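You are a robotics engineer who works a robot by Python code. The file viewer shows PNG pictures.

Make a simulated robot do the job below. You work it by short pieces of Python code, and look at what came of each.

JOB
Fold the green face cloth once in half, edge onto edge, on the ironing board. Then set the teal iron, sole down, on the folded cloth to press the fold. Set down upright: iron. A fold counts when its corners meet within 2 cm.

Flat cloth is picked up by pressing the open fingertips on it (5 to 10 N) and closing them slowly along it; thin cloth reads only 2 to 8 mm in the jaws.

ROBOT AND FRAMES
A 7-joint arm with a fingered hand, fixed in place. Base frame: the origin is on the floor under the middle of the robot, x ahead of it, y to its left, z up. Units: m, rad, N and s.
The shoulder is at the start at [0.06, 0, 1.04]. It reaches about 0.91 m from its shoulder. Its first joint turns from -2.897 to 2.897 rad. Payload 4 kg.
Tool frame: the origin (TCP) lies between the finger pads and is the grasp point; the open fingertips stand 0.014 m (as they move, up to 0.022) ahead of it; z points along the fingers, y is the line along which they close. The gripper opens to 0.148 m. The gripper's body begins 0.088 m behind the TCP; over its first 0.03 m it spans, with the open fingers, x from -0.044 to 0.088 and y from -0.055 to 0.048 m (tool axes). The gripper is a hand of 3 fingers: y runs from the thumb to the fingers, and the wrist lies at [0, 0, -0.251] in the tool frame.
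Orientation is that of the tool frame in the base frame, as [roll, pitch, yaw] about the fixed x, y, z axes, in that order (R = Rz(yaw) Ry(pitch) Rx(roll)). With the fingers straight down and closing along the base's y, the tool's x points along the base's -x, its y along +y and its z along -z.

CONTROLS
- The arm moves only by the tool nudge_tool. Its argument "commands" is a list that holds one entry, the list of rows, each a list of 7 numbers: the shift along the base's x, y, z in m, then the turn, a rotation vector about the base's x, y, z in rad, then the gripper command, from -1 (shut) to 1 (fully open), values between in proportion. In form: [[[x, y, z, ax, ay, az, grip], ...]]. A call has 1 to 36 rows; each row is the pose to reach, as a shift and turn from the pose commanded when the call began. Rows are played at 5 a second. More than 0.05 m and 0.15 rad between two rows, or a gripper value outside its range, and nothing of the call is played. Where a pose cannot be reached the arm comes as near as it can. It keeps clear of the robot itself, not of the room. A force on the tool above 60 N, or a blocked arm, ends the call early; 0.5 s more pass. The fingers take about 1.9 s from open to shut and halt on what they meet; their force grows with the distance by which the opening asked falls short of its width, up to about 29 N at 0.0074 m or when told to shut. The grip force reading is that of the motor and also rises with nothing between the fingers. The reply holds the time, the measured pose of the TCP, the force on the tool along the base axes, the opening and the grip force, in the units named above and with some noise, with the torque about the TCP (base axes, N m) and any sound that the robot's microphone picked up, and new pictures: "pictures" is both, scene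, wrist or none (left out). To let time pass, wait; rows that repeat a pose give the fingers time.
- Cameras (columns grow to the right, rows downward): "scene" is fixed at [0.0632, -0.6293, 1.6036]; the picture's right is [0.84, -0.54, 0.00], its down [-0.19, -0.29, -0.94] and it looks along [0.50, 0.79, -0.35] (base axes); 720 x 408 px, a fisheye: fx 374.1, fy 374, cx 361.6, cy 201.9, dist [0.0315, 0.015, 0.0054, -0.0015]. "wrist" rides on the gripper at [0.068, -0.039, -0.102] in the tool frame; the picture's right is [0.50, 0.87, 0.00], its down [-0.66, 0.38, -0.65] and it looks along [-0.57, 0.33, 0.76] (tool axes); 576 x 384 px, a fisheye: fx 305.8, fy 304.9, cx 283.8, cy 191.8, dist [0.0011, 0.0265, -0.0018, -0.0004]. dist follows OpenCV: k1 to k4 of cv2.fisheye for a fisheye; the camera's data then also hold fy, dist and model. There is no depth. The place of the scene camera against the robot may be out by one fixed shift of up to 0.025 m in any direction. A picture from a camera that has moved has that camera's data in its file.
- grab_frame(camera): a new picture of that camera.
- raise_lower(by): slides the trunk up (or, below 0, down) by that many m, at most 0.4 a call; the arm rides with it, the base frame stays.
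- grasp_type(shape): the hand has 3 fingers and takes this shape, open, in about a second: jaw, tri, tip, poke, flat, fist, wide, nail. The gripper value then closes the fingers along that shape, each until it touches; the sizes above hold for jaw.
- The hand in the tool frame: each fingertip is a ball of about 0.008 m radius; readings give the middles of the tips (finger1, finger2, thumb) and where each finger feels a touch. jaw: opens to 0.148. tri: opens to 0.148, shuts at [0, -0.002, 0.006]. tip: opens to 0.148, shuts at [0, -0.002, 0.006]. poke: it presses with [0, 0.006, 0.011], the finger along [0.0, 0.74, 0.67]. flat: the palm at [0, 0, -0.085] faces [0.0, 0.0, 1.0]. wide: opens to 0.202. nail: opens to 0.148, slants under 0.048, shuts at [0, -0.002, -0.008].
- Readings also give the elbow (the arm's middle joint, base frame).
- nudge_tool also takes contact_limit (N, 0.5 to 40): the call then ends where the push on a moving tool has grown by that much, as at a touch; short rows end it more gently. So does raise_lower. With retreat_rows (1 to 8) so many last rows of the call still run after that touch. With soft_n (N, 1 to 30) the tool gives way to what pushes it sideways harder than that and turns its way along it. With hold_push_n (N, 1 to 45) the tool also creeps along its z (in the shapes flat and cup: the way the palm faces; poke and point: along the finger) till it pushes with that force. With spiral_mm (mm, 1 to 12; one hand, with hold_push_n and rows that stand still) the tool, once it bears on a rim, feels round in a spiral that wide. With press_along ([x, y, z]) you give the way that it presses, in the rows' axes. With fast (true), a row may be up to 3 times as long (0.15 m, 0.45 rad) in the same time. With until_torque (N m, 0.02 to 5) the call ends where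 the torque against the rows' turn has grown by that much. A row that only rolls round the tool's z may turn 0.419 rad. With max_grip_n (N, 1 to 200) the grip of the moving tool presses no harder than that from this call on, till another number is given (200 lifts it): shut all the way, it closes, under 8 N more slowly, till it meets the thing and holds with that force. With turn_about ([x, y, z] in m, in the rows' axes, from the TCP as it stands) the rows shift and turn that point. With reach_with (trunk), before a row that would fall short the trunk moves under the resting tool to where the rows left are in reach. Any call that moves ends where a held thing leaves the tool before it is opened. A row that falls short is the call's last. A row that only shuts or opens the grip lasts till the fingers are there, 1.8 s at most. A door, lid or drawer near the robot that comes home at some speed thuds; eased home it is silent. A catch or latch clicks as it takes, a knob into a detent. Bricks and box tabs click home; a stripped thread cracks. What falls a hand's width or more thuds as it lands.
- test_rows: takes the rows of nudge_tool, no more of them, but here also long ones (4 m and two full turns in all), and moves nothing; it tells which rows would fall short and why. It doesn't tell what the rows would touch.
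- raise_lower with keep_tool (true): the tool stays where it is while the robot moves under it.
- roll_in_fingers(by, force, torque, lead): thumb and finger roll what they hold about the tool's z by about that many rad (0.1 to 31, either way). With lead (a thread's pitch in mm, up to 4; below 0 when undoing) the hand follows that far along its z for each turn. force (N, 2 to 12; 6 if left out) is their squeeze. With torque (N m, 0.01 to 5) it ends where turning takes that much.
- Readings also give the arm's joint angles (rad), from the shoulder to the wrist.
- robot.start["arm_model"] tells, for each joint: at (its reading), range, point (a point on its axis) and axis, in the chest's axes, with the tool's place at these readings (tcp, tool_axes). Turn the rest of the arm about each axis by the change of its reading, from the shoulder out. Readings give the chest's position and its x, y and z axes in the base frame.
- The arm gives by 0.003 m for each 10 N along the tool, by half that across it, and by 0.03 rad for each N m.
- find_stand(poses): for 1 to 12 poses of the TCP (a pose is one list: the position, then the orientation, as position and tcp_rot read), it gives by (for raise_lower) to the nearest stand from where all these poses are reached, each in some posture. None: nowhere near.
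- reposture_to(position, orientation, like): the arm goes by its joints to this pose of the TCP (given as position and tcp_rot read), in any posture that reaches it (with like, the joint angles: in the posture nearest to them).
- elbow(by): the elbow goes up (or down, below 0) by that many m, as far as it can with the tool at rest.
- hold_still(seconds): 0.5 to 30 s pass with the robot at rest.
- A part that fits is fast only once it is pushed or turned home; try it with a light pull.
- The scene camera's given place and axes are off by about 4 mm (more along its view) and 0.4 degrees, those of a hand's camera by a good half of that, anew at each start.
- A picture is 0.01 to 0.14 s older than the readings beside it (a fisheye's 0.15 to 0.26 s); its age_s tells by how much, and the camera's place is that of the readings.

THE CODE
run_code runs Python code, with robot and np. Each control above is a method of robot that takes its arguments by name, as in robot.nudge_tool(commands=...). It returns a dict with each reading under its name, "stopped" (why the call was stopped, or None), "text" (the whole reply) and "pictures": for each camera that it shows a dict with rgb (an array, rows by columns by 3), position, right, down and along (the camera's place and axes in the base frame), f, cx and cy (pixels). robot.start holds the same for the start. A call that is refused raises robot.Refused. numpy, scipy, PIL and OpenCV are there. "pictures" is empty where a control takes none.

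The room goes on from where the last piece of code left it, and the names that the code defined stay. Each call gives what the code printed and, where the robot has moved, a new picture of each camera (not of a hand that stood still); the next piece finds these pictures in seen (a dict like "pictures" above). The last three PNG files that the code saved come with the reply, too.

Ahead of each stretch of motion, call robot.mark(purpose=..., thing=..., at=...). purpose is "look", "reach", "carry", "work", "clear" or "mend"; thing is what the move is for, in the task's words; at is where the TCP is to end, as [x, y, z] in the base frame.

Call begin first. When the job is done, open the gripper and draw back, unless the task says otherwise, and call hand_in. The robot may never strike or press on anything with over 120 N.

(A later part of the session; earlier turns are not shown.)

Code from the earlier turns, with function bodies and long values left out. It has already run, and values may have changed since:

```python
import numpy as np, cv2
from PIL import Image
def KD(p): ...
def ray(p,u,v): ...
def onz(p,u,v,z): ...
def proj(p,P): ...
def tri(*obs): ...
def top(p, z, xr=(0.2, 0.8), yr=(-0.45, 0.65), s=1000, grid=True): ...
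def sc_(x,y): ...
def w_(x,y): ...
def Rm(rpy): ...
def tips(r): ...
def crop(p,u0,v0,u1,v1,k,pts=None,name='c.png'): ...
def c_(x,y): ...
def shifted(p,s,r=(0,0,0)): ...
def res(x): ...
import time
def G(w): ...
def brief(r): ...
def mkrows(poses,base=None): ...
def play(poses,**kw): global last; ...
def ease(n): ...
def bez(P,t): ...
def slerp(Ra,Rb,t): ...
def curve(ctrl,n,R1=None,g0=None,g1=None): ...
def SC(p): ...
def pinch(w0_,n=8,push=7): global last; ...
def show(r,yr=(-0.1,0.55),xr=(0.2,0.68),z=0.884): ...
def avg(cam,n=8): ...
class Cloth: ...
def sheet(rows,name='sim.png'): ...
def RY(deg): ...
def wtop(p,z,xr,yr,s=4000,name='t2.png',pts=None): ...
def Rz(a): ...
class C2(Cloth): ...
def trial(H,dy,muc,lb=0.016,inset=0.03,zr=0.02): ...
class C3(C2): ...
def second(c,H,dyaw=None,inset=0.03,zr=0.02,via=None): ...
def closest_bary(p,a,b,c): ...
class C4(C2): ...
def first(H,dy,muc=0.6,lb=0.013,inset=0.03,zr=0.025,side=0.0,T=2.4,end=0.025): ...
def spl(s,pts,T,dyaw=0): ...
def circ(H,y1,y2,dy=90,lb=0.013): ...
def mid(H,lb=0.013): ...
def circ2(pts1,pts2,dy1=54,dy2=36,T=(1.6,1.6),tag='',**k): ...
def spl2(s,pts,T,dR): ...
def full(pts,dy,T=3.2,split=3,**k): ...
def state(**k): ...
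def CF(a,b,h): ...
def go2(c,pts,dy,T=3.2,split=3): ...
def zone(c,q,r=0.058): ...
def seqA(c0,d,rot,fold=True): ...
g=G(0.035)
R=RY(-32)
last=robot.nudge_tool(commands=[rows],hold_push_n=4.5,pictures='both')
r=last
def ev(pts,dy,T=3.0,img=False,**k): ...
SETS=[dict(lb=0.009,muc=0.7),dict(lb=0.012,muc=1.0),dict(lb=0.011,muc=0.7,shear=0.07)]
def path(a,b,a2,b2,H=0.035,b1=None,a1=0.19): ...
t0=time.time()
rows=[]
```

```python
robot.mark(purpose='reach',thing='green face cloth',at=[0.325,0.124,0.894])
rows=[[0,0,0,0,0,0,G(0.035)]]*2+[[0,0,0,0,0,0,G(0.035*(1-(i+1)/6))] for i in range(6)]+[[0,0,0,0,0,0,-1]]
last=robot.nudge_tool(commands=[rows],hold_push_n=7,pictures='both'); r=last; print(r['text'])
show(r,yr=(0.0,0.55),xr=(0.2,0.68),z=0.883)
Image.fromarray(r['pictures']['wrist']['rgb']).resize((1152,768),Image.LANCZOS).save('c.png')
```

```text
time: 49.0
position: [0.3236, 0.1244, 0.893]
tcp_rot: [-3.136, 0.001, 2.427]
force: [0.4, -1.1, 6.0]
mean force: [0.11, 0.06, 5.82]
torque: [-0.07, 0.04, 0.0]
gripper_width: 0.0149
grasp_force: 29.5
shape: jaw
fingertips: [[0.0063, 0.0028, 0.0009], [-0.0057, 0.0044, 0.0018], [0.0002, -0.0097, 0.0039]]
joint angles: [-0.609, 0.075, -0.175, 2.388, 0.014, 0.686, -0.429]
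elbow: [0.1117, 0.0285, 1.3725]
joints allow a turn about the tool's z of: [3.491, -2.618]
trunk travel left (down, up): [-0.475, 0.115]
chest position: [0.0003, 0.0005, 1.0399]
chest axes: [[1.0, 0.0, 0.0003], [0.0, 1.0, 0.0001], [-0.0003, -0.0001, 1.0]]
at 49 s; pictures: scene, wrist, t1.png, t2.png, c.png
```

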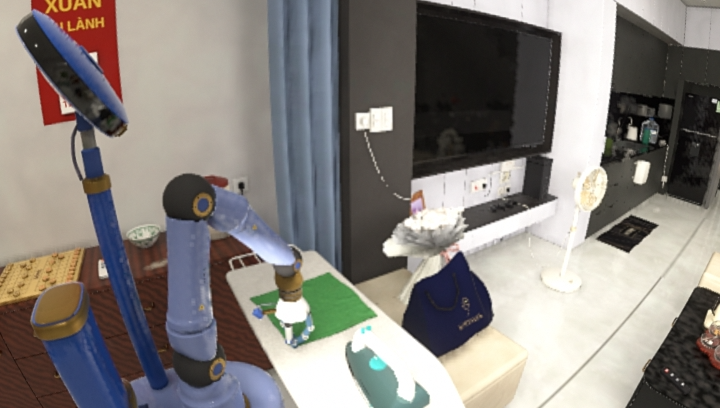

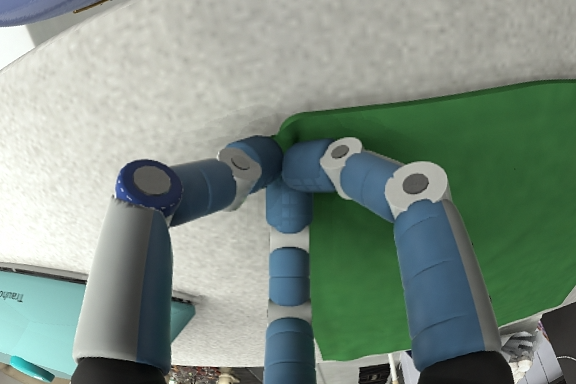

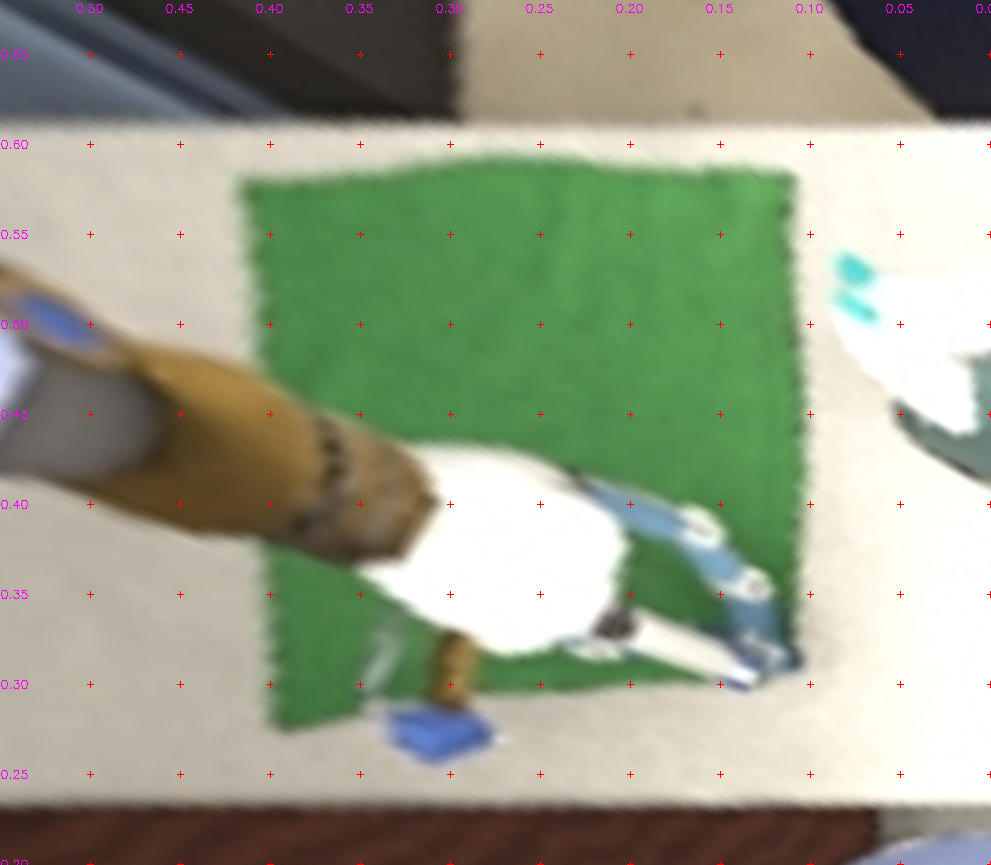

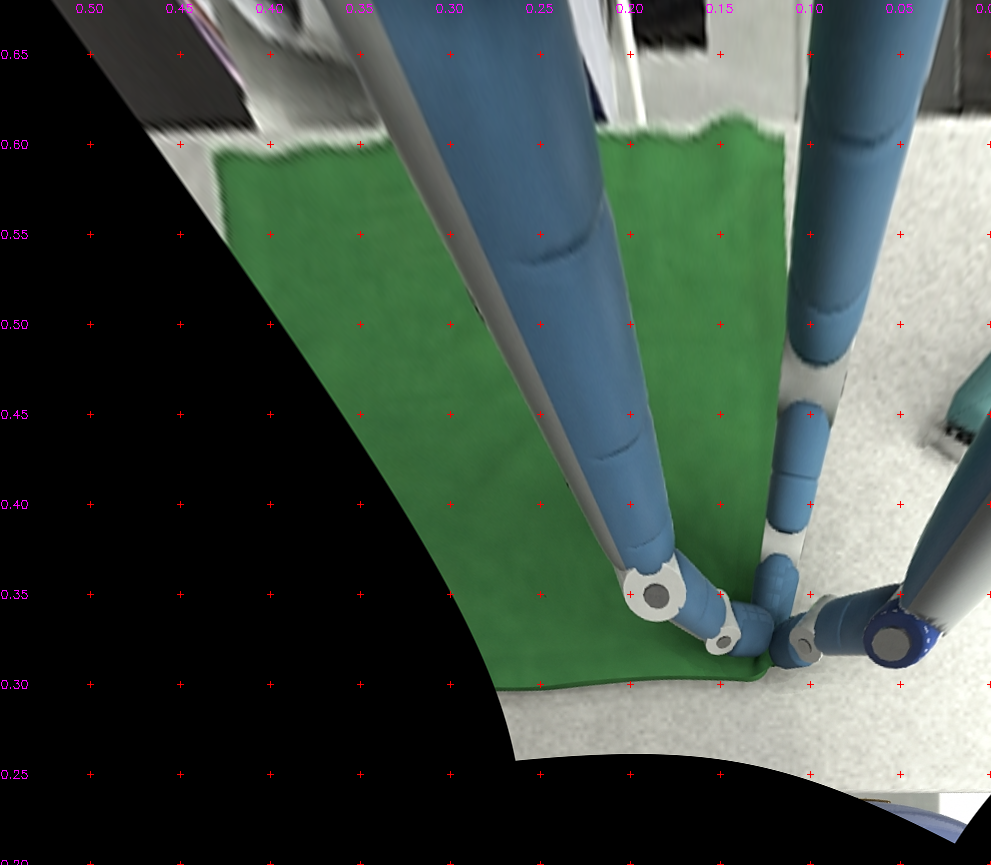

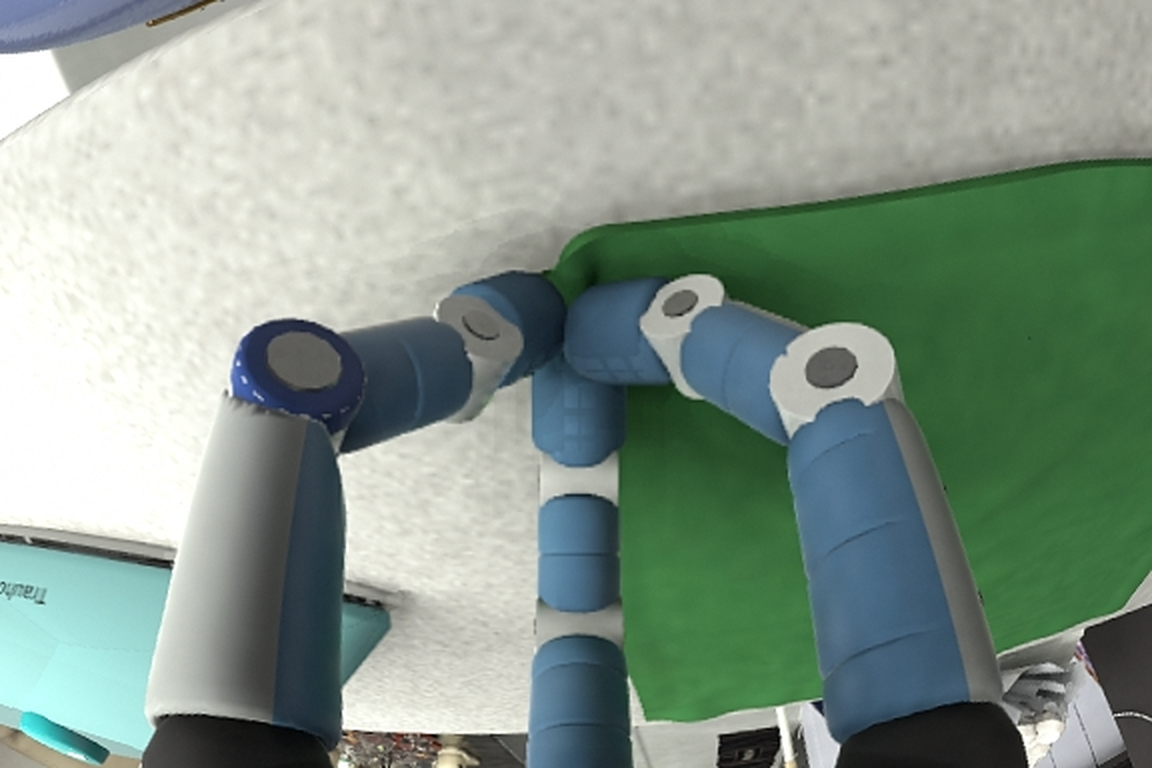

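```python
robot.mark(purpose='work',thing='green face cloth',at=[0.332,0.13,0.917])
p0=np.array(last['position'])
r=play(curve([p0+[0,0,0.015],[0.332,0.13,0.919]],4,RY(-43),-1,-1))
print(r['text'])
crop(r['pictures']['scene'],260,300,340,370,14,name='t1.png')
Image.fromarray(r['pictures']['wrist']['rgb']).resize((1152,768),Image.LANCZOS).save('c.png')
```

```text
{'time': 50.3, 'stopped': None, 'position': [0.3316, 0.1287, 0.9185], 'tcp_rot': [-3.141, 0.001, 2.394], 'force': [-0.1, 0.3, -0.4], 'torque': [0.01, -0.03, 0.01], 'gripper_width': 0.0117, 'grasp_force': 29.2}
time: 50.3
position: [0.3316, 0.1287, 0.9185]
tcp_rot: [-3.141, 0.001, 2.394]
force: [-0.1, 0.3, -0.4]
torque: [0.01, -0.03, 0.01]
gripper_width: 0.0117
grasp_force: 29.2
shape: jaw
fingertips: [[0.0062, 0.0019, 0.0005], [-0.0049, 0.0025, 0.0008], [0.0001, -0.0056, 0.002]]
joint angles: [-0.611, 0.037, -0.169, 2.33, 0.007, 0.775, -0.384]
elbow: [0.1026, 0.0223, 1.3752]
joints allow a turn about the tool's z of: [3.316, -2.618]
trunk travel left (down, up): [-0.475, 0.115]
chest position: [0.0006, 0.0007, 1.0399]
chest axes: [[1.0, 0.0, 0.0], [0.0, 1.0, -0.0001], [0.0, 0.0001, 1.0]]
at 50 s; pictures: scene, wrist, t1.png, c.png
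```

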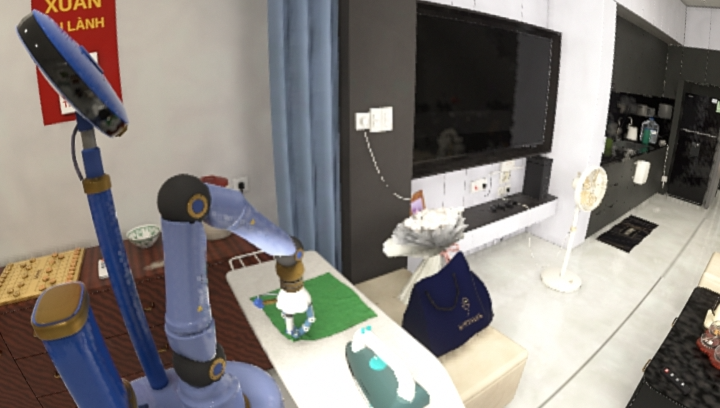

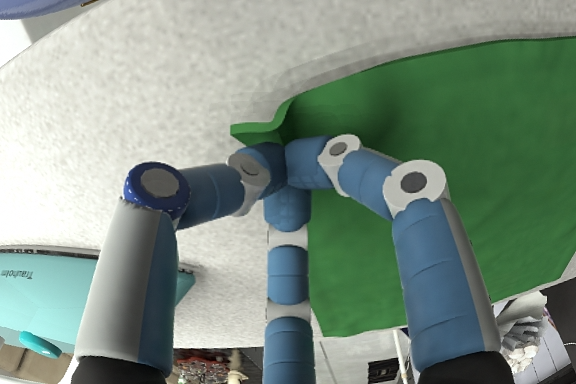

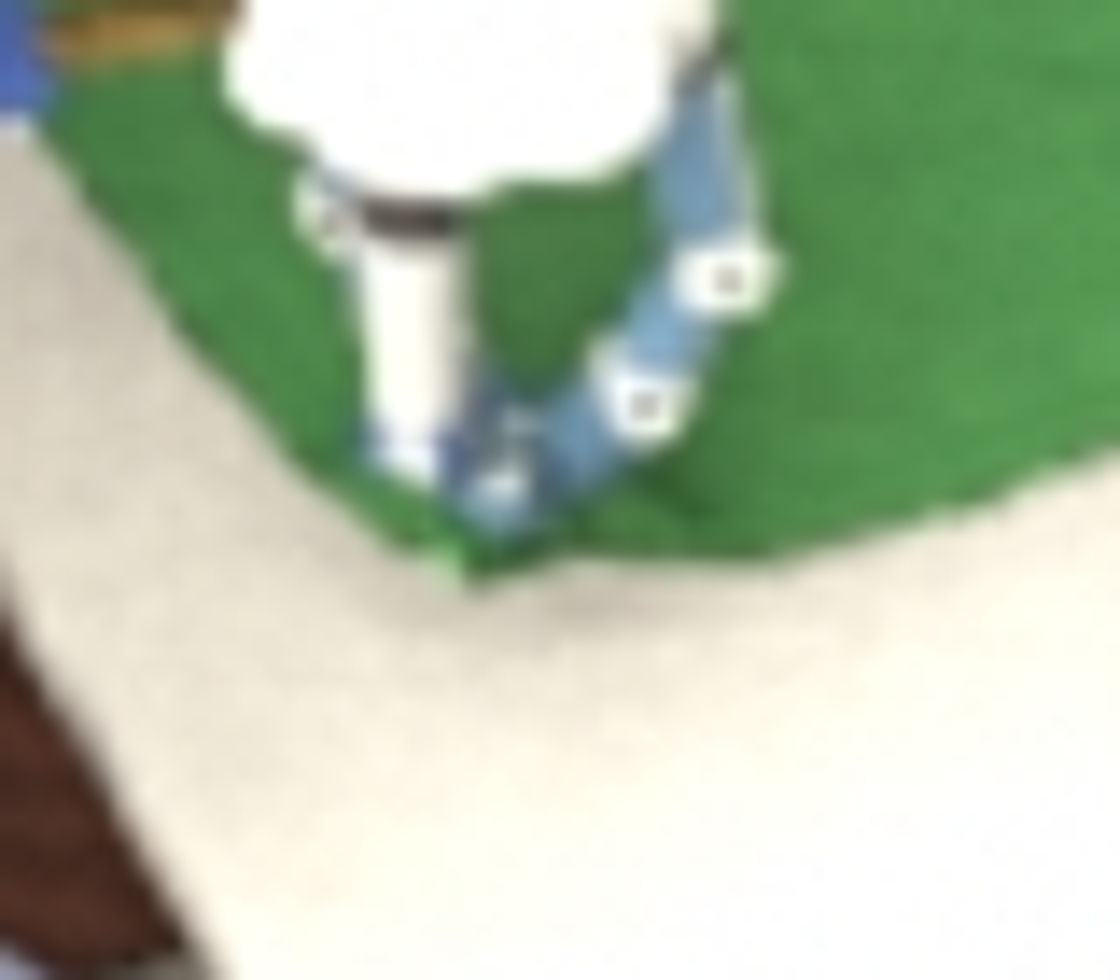

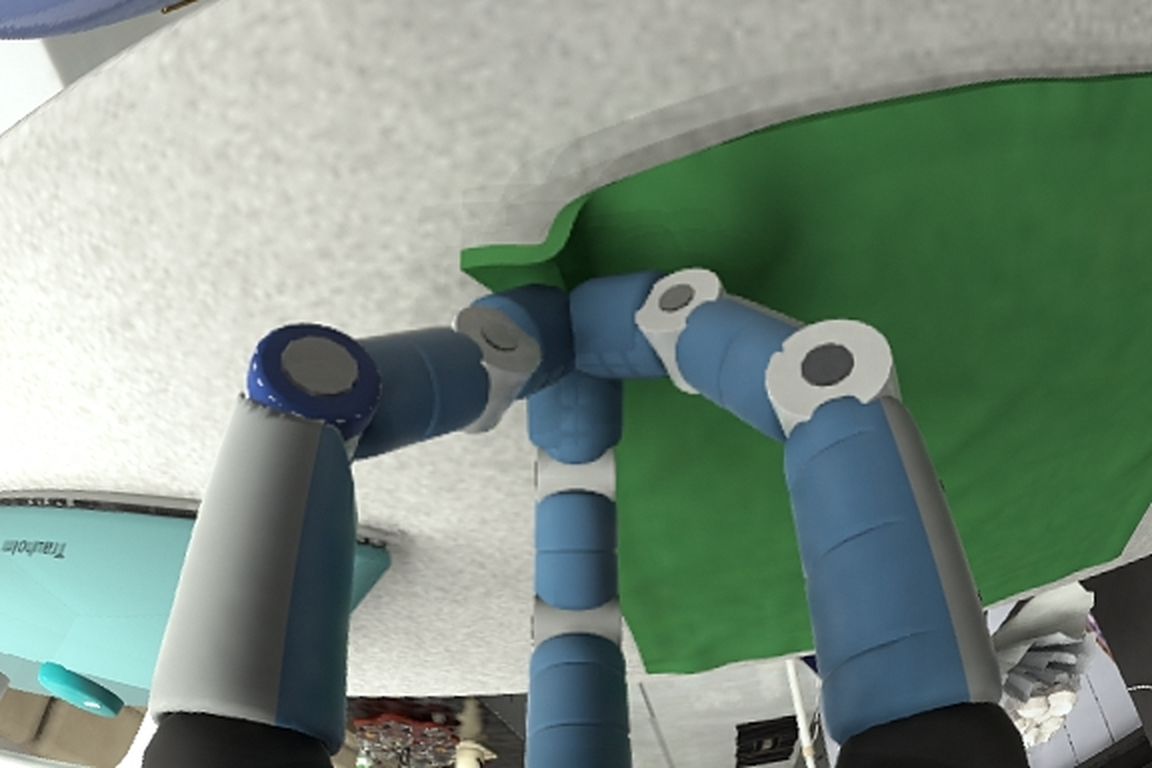

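```python
w=r['pictures']['wrist'];s=SC(r['pictures']['scene'])
print(tri((w,231,134),(s,293.4,341.3)),tri((w,231,128),(s,293.4,341.3)),onz(w,231,130,0.883),onz(s,293.4,341.3,0.883))
print(tips(r))
s=SC(avg('scene',4));Image.fromarray(top(s,0.883,yr=(0.05,0.48),xr=(0.23,0.65),s=2500)).save('t1.png')
```

```text
(array([0.31350496, 0.10873533, 0.90510645]), [0.0026, 0.0026]) (array([0.31261203, 0.10927123, 0.90392454]), [0.0014, 0.0014]) [0.32550146 0.10219384 0.883     ] [0.31888607 0.13126853 0.883     ]
[[0.3283453  0.13430799 0.91799267]
 [0.33689326 0.12720104 0.91770342]
 [0.32772002 0.12465913 0.91650322]]
at 50 s; pictures: t1.png
```

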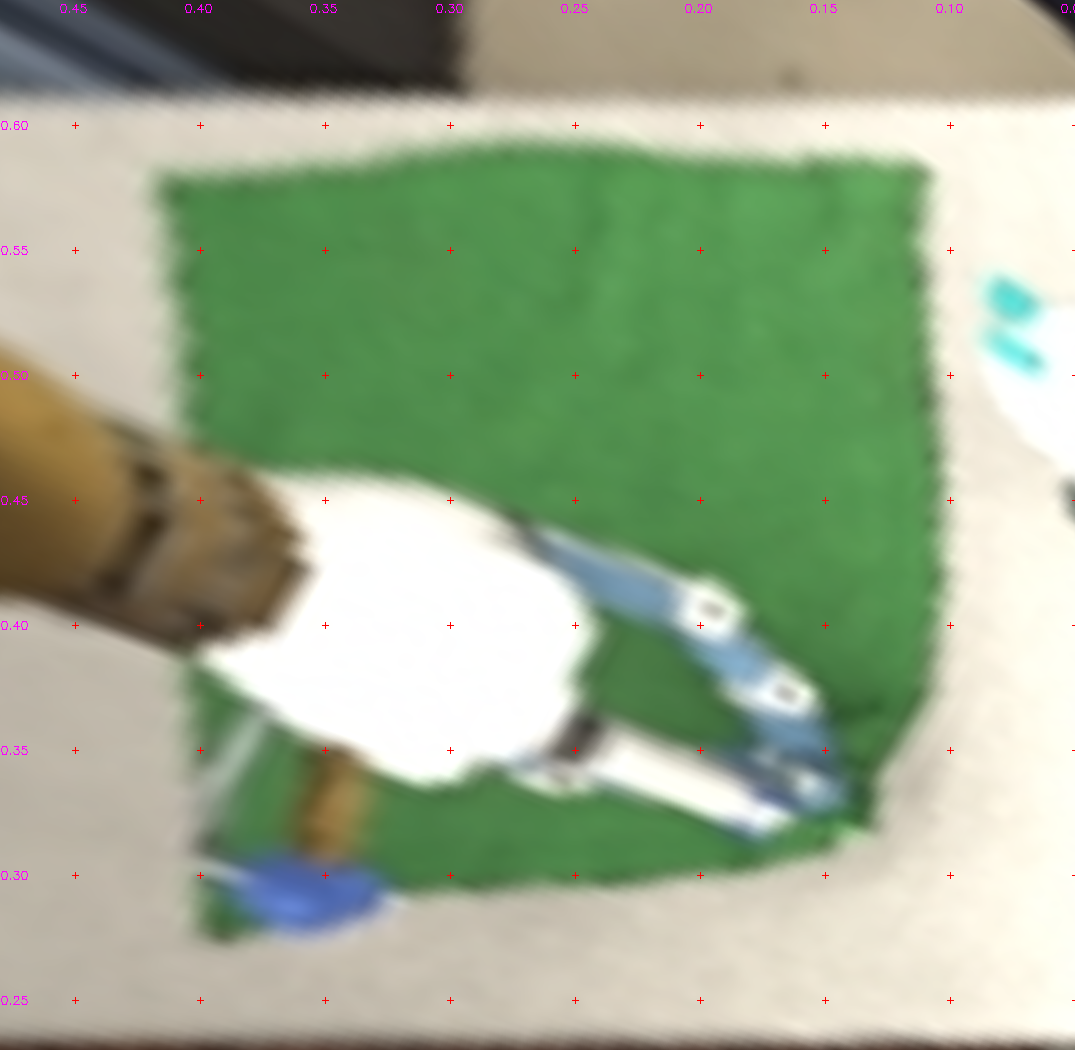

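```python
from scipy.interpolate import CubicSpline
O=np.array([0.589,0.112]);e1=np.array([-0.9993,-0.035]);e2=np.array([-0.035,0.9994])
def FB(a,b,h): return [*(O+a*e1+b*e2),0.8935+h]
def spath(pts,n,R1,g=-1,t0=0,t1=1,start=None):
    P=np.array([last['position'] if start is None else start]+list(pts),float);d=np.r_[0,np.cumsum(np.linalg.norm(np.diff(P,axis=0),axis=1))];cs=CubicSpline(d/d[-1],P,bc_type='natural');Ra=Rm(last['tcp_rot'])
    tt=0.35*np.arange(1,n+1)/n+0.65*ease(n)
    return [(cs(t0+(t1-t0)*t),slerp(Ra,R1,t),g) for t in tt]
ps=spath([FB(0.19,0.09,0.035),FB(0.12,0.14,0.035),FB(0.058,0.162,0.035)],13,RY(-100))
print(np.array([p for p,_,_ in ps]).round(3))
robot.mark(purpose='work',thing='green face cloth',at=[float(x) for x in FB(0.03,0.03,0.028)])
r=play(ps);show(r,yr=(0.0,0.55),xr=(0.2,0.68),z=0.885)
```

```text
[[0.338 0.135 0.92 ]
 [0.347 0.145 0.922]
 [0.359 0.157 0.924]
 [0.373 0.172 0.926]
 [0.39  0.189 0.928]
 [0.408 0.207 0.929]
 [0.428 0.223 0.929]
 [0.448 0.238 0.929]
 [0.469 0.25  0.928]
 [0.488 0.259 0.928]
 [0.504 0.265 0.928]
 [0.517 0.269 0.928]
 [0.525 0.272 0.928]]
{'time': 53.4, 'stopped': None, 'position': [0.5271, 0.2728, 0.9271], 'tcp_rot': [-3.141, -0.004, 1.391], 'force': [-1.1, 0.3, 0.3], 'torque': [-0.01, 0.02, 0.03], 'gripper_width': 0.0116, 'grasp_force': 29.2}
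at 53 s; pictures: scene, wrist, t1.png, t2.png, c.png
```

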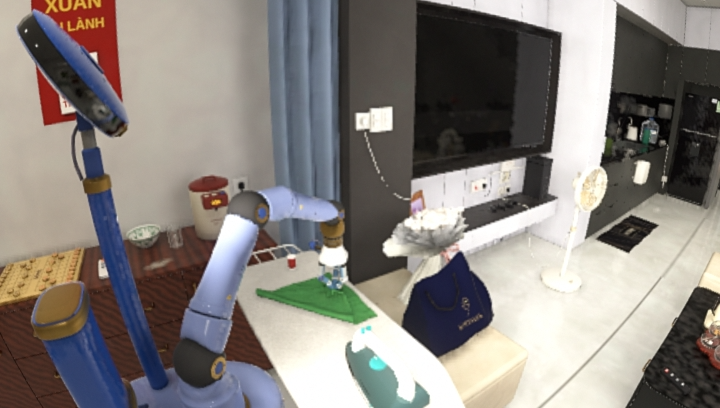

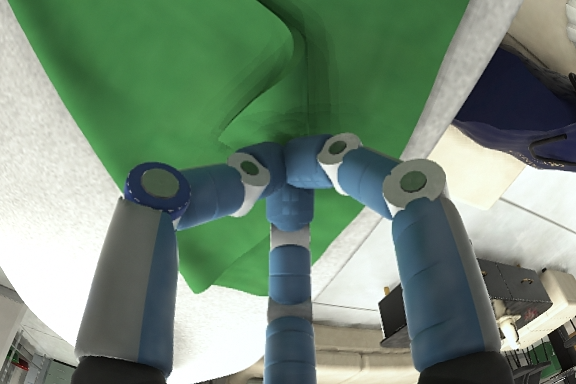

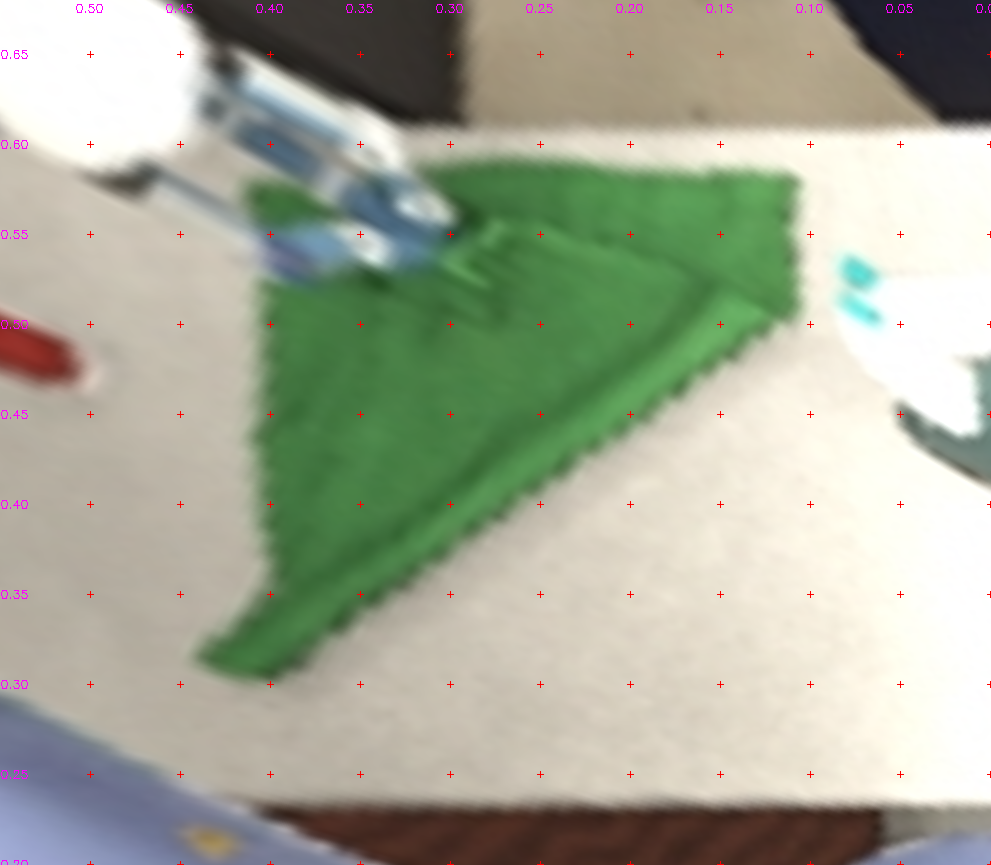

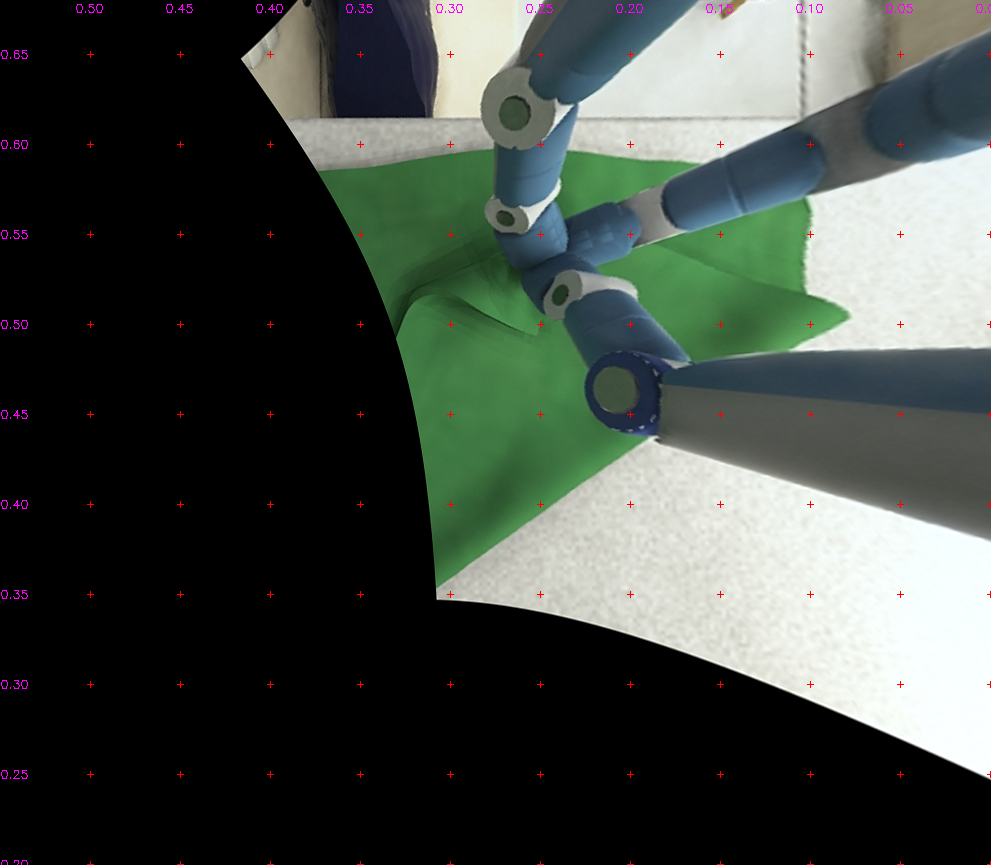

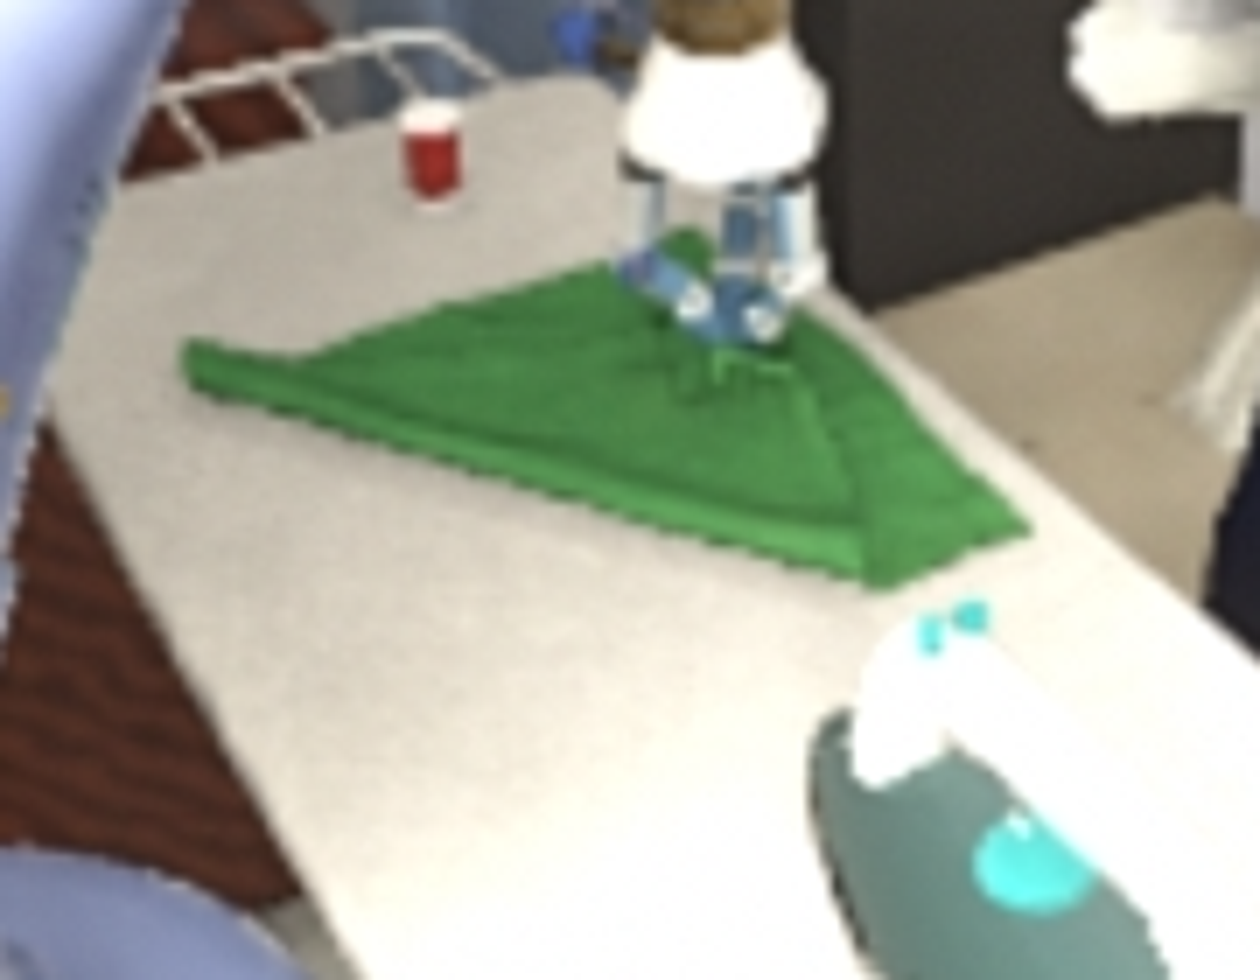

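```python
ps=spath([FB(0.035,0.128,0.035),FB(0.026,0.075,0.033)],9,RY(-124))
r=play(ps);show(r,yr=(0.0,0.55),xr=(0.3,0.68),z=0.885)
```

```text
{'time': 55.7, 'stopped': 'stopped in row 9: the held thing left the tool; the commanded pose is now the measured one', 'position': [0.5589, 0.1912, 0.9264], 'tcp_rot': [3.137, 0.002, 0.999], 'force': [-0.4, 0.6, 0.4], 'torque': [-0.01, 0.05, 0.04], 'gripper_width': 0.0009, 'grasp_force': 1.9}
at 56 s; pictures: scene, wrist, t1.png, t2.png, c.png
```

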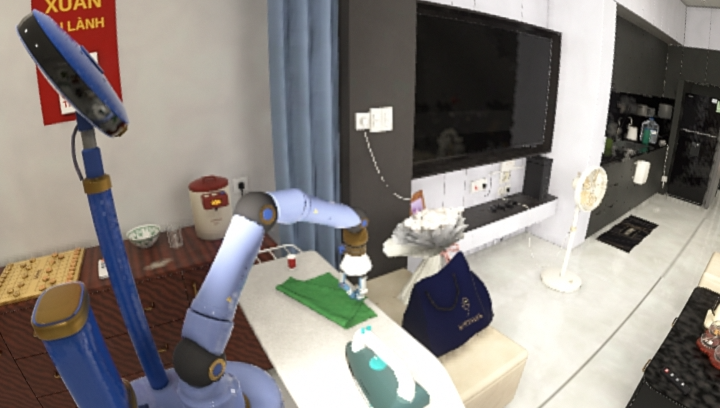

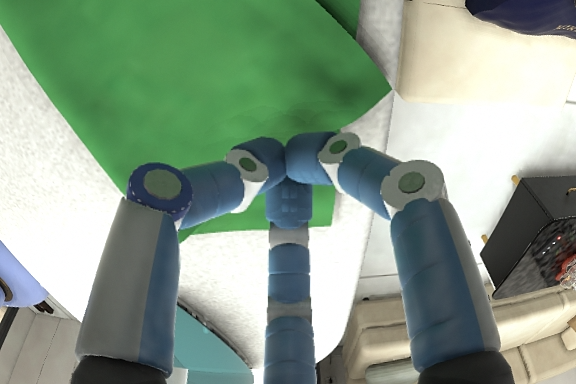

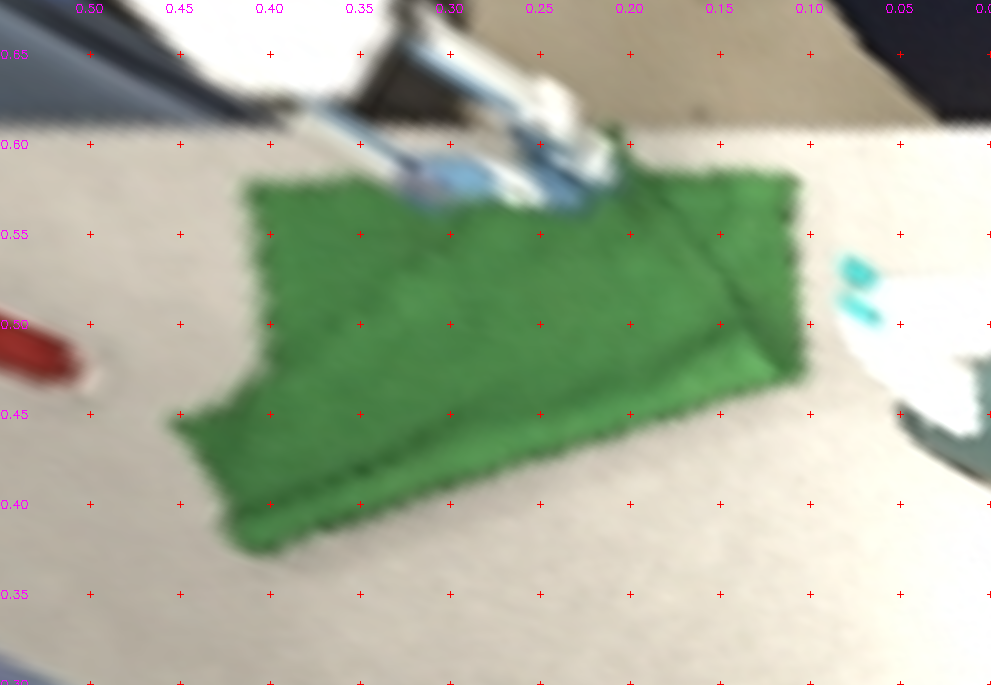

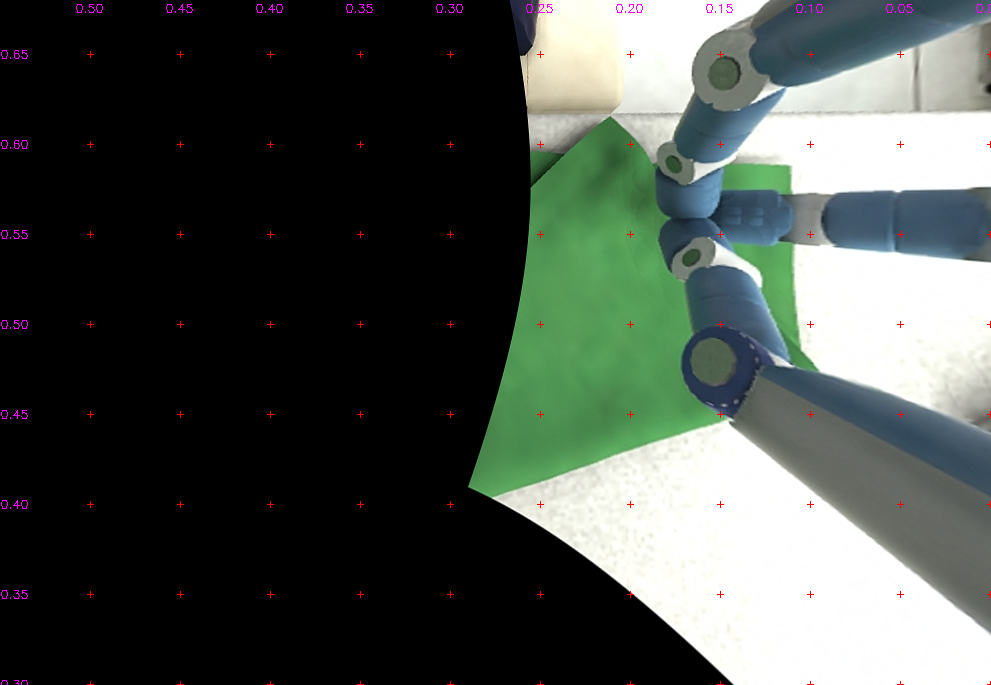

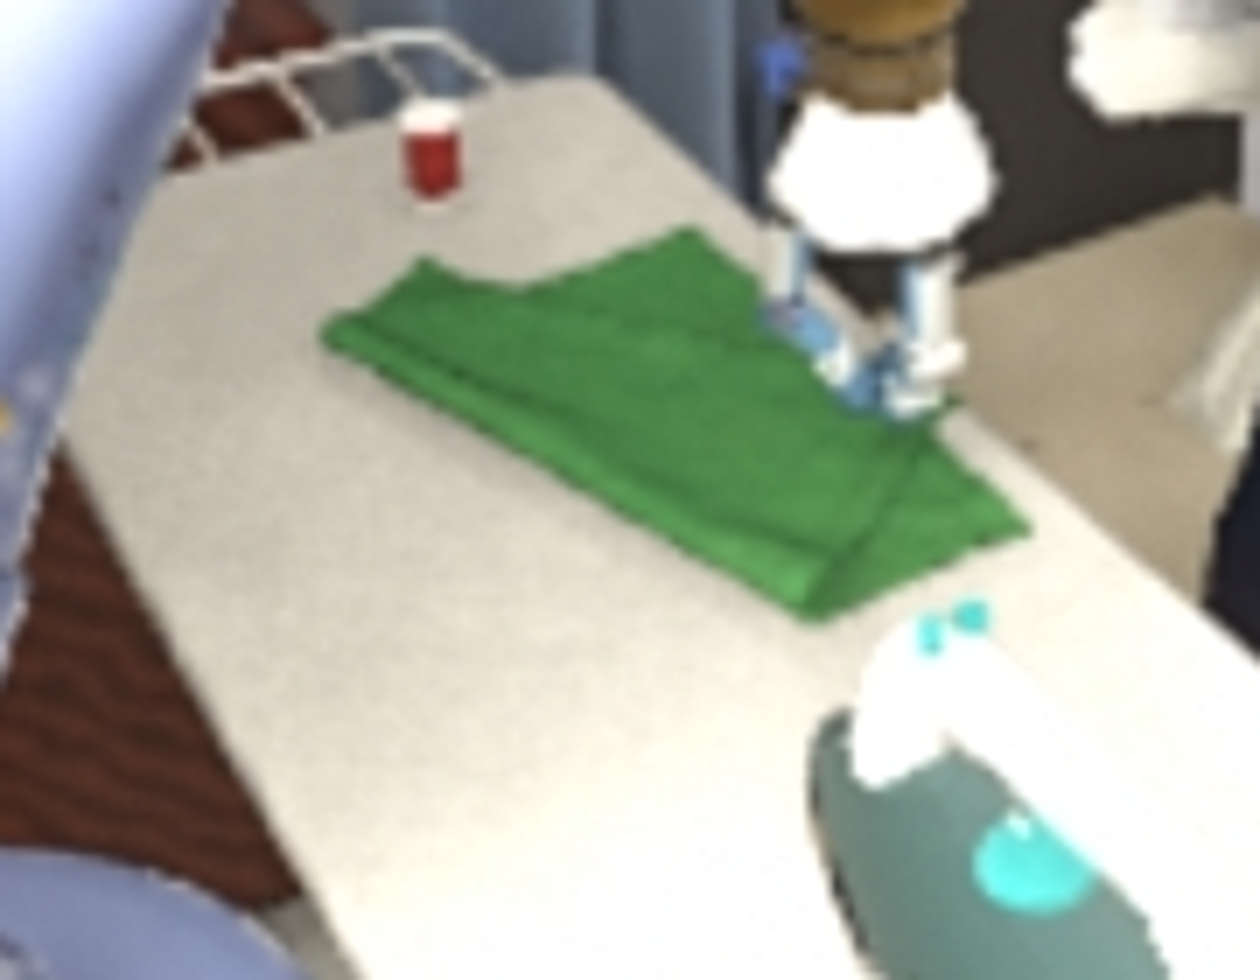

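```python
g=G(0.04);R=RY(-88)
def tcp_for(xy,R,k=2,rad=0.0282):
    d={0:[0.866,0.5,0],1:[-0.866,0.5,0],2:[0,-1,0]}[k]; return np.array(xy)-(R@np.array(d)*rad)[:2]
c0=tcp_for([0.606,0.2115],R);print(c0)
robot.mark(purpose='mend',thing='green face cloth',at=[*map(float,c0),0.897])
r=play(curve([[0.60,0.205,0.935],[*c0,0.93],[*c0,0.912]],8,R,-0.8,g))
wtop(r['pictures']['wrist'],0.885,(0.5,0.68),(0.06,0.3),s=4000,pts=tips(r));print(tips(r))
```

```text
[0.63418282 0.21248417]
{'time': 57.8, 'stopped': None, 'position': [0.6347, 0.2121, 0.9126], 'tcp_rot': [-3.135, 0.005, 1.61], 'force': [-0.1, -0.3, 0.0], 'torque': [-0.02, 0.0, -0.01], 'gripper_width': 0.0401, 'grasp_force': 0.0}
[[0.64780078 0.23680068 0.90618626]
 [0.64919876 0.18841942 0.90653155]
 [0.60660077 0.21056945 0.90698745]]
at 58 s; pictures: scene, wrist, t2.png
```

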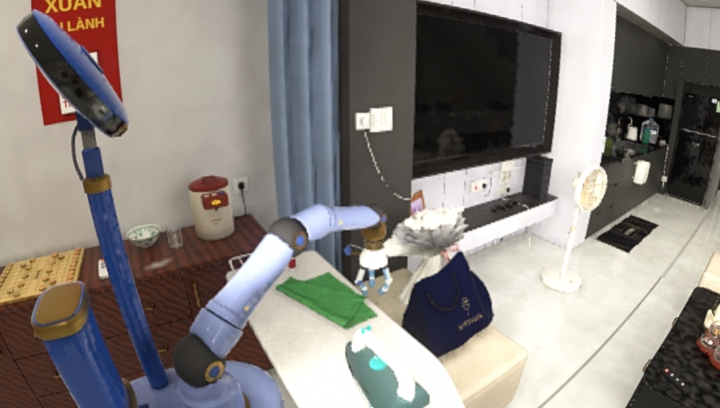

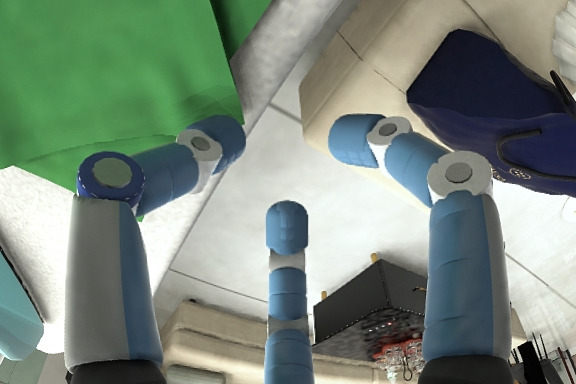

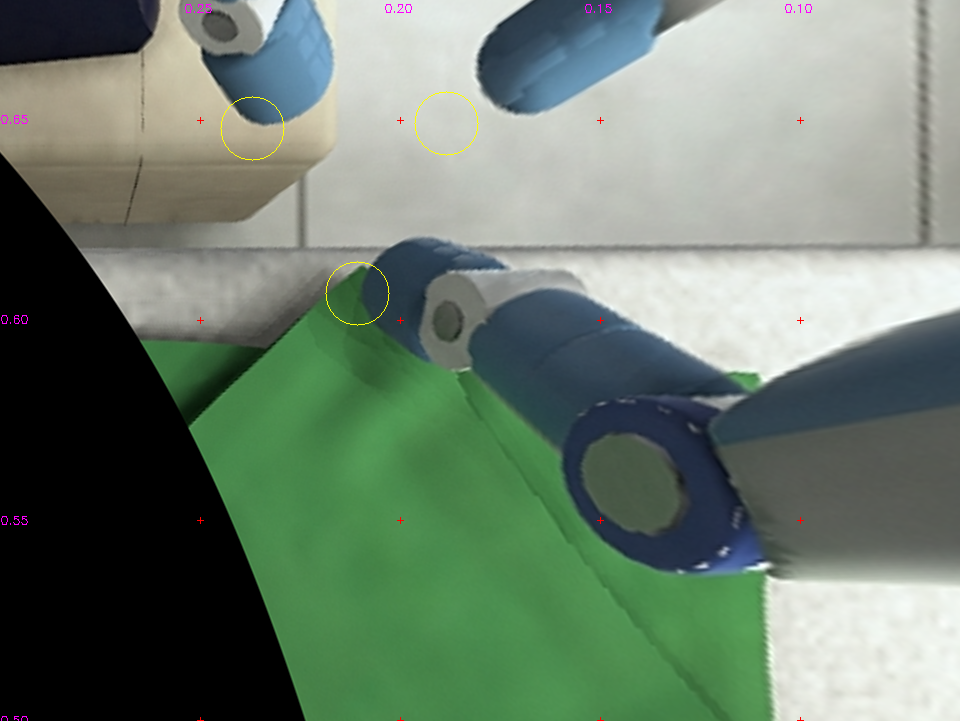

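```python
c0=tcp_for([0.605,0.2098],R)
r=play([([*c0,z],R,g) for z in (0.905,0.90,0.897,0.894,0.891)],contact_limit=2.5,pictures='none')
def stroke(pts,psi0,psi1,n,push=3,k=2,gg=None):
    global last
    gg=g if gg is None else gg
    T0=tips(last)[k][:2];P=np.array([T0]+list(pts));d=np.r_[0,np.cumsum(np.linalg.norm(np.diff(P,axis=0),axis=1))];cs=CubicSpline(d/d[-1],P,bc_type='natural')
    b=tcp_for(T0,RY(psi0),k);rows=[[0,0,0,0,0,0,gg]]
    for t in 0.35*np.arange(1,n+1)/n+0.65*ease(n):
        a=psi0+(psi1-psi0)*t;q=tcp_for(cs(t),RY(a),k)-b;rows.append([float(q[0]),float(q[1]),0,0,0,float(np.radians(a-psi0)),gg])
    last=robot.nudge_tool(commands=[rows],hold_push_n=push,pictures='both');brief(last);print(tips(last)[k]);return last
robot.mark(purpose='work',thing='green face cloth',at=[0.612,0.11,0.897])
r=stroke([[0.606,0.175],[0.601,0.138]],-88,-104,9)
show(r,yr=(0.0,0.55),xr=(0.3,0.68),z=0.886)
wtop(r['pictures']['wrist'],0.886,(0.45,0.68),(0.04,0.3),s=4000,pts=tips(r))
```

```text
{'time': 59.5, 'stopped': "stopped in row 5: the force on the tool changed by as much as was asked; the commanded pose now lies on the row's line, as far along as the tool got", 'position': [0.6322, 0.2099, 0.8959], 'tcp_rot': [3.139, -0.008, 1.602], 'force': [0.3, -0.8, 0.9], 'torque': [-0.03, 0.06, 0.01], 'gripper_width': 0.0403, 'grasp_force': 0.0}
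{'time': 61.9, 'stopped': None, 'position': [0.6287, 0.1336, 0.896], 'tcp_rot': [3.132, -0.006, 1.326], 'force': [-0.3, 2.5, 3.3], 'torque': [0.08, 0.08, -0.07], 'gripper_width': 0.0403, 'grasp_force': 0.2}
[0.60048328 0.14006787 0.88991859]
at 62 s; pictures: scene, wrist, t1.png, c.png, t2.png
```

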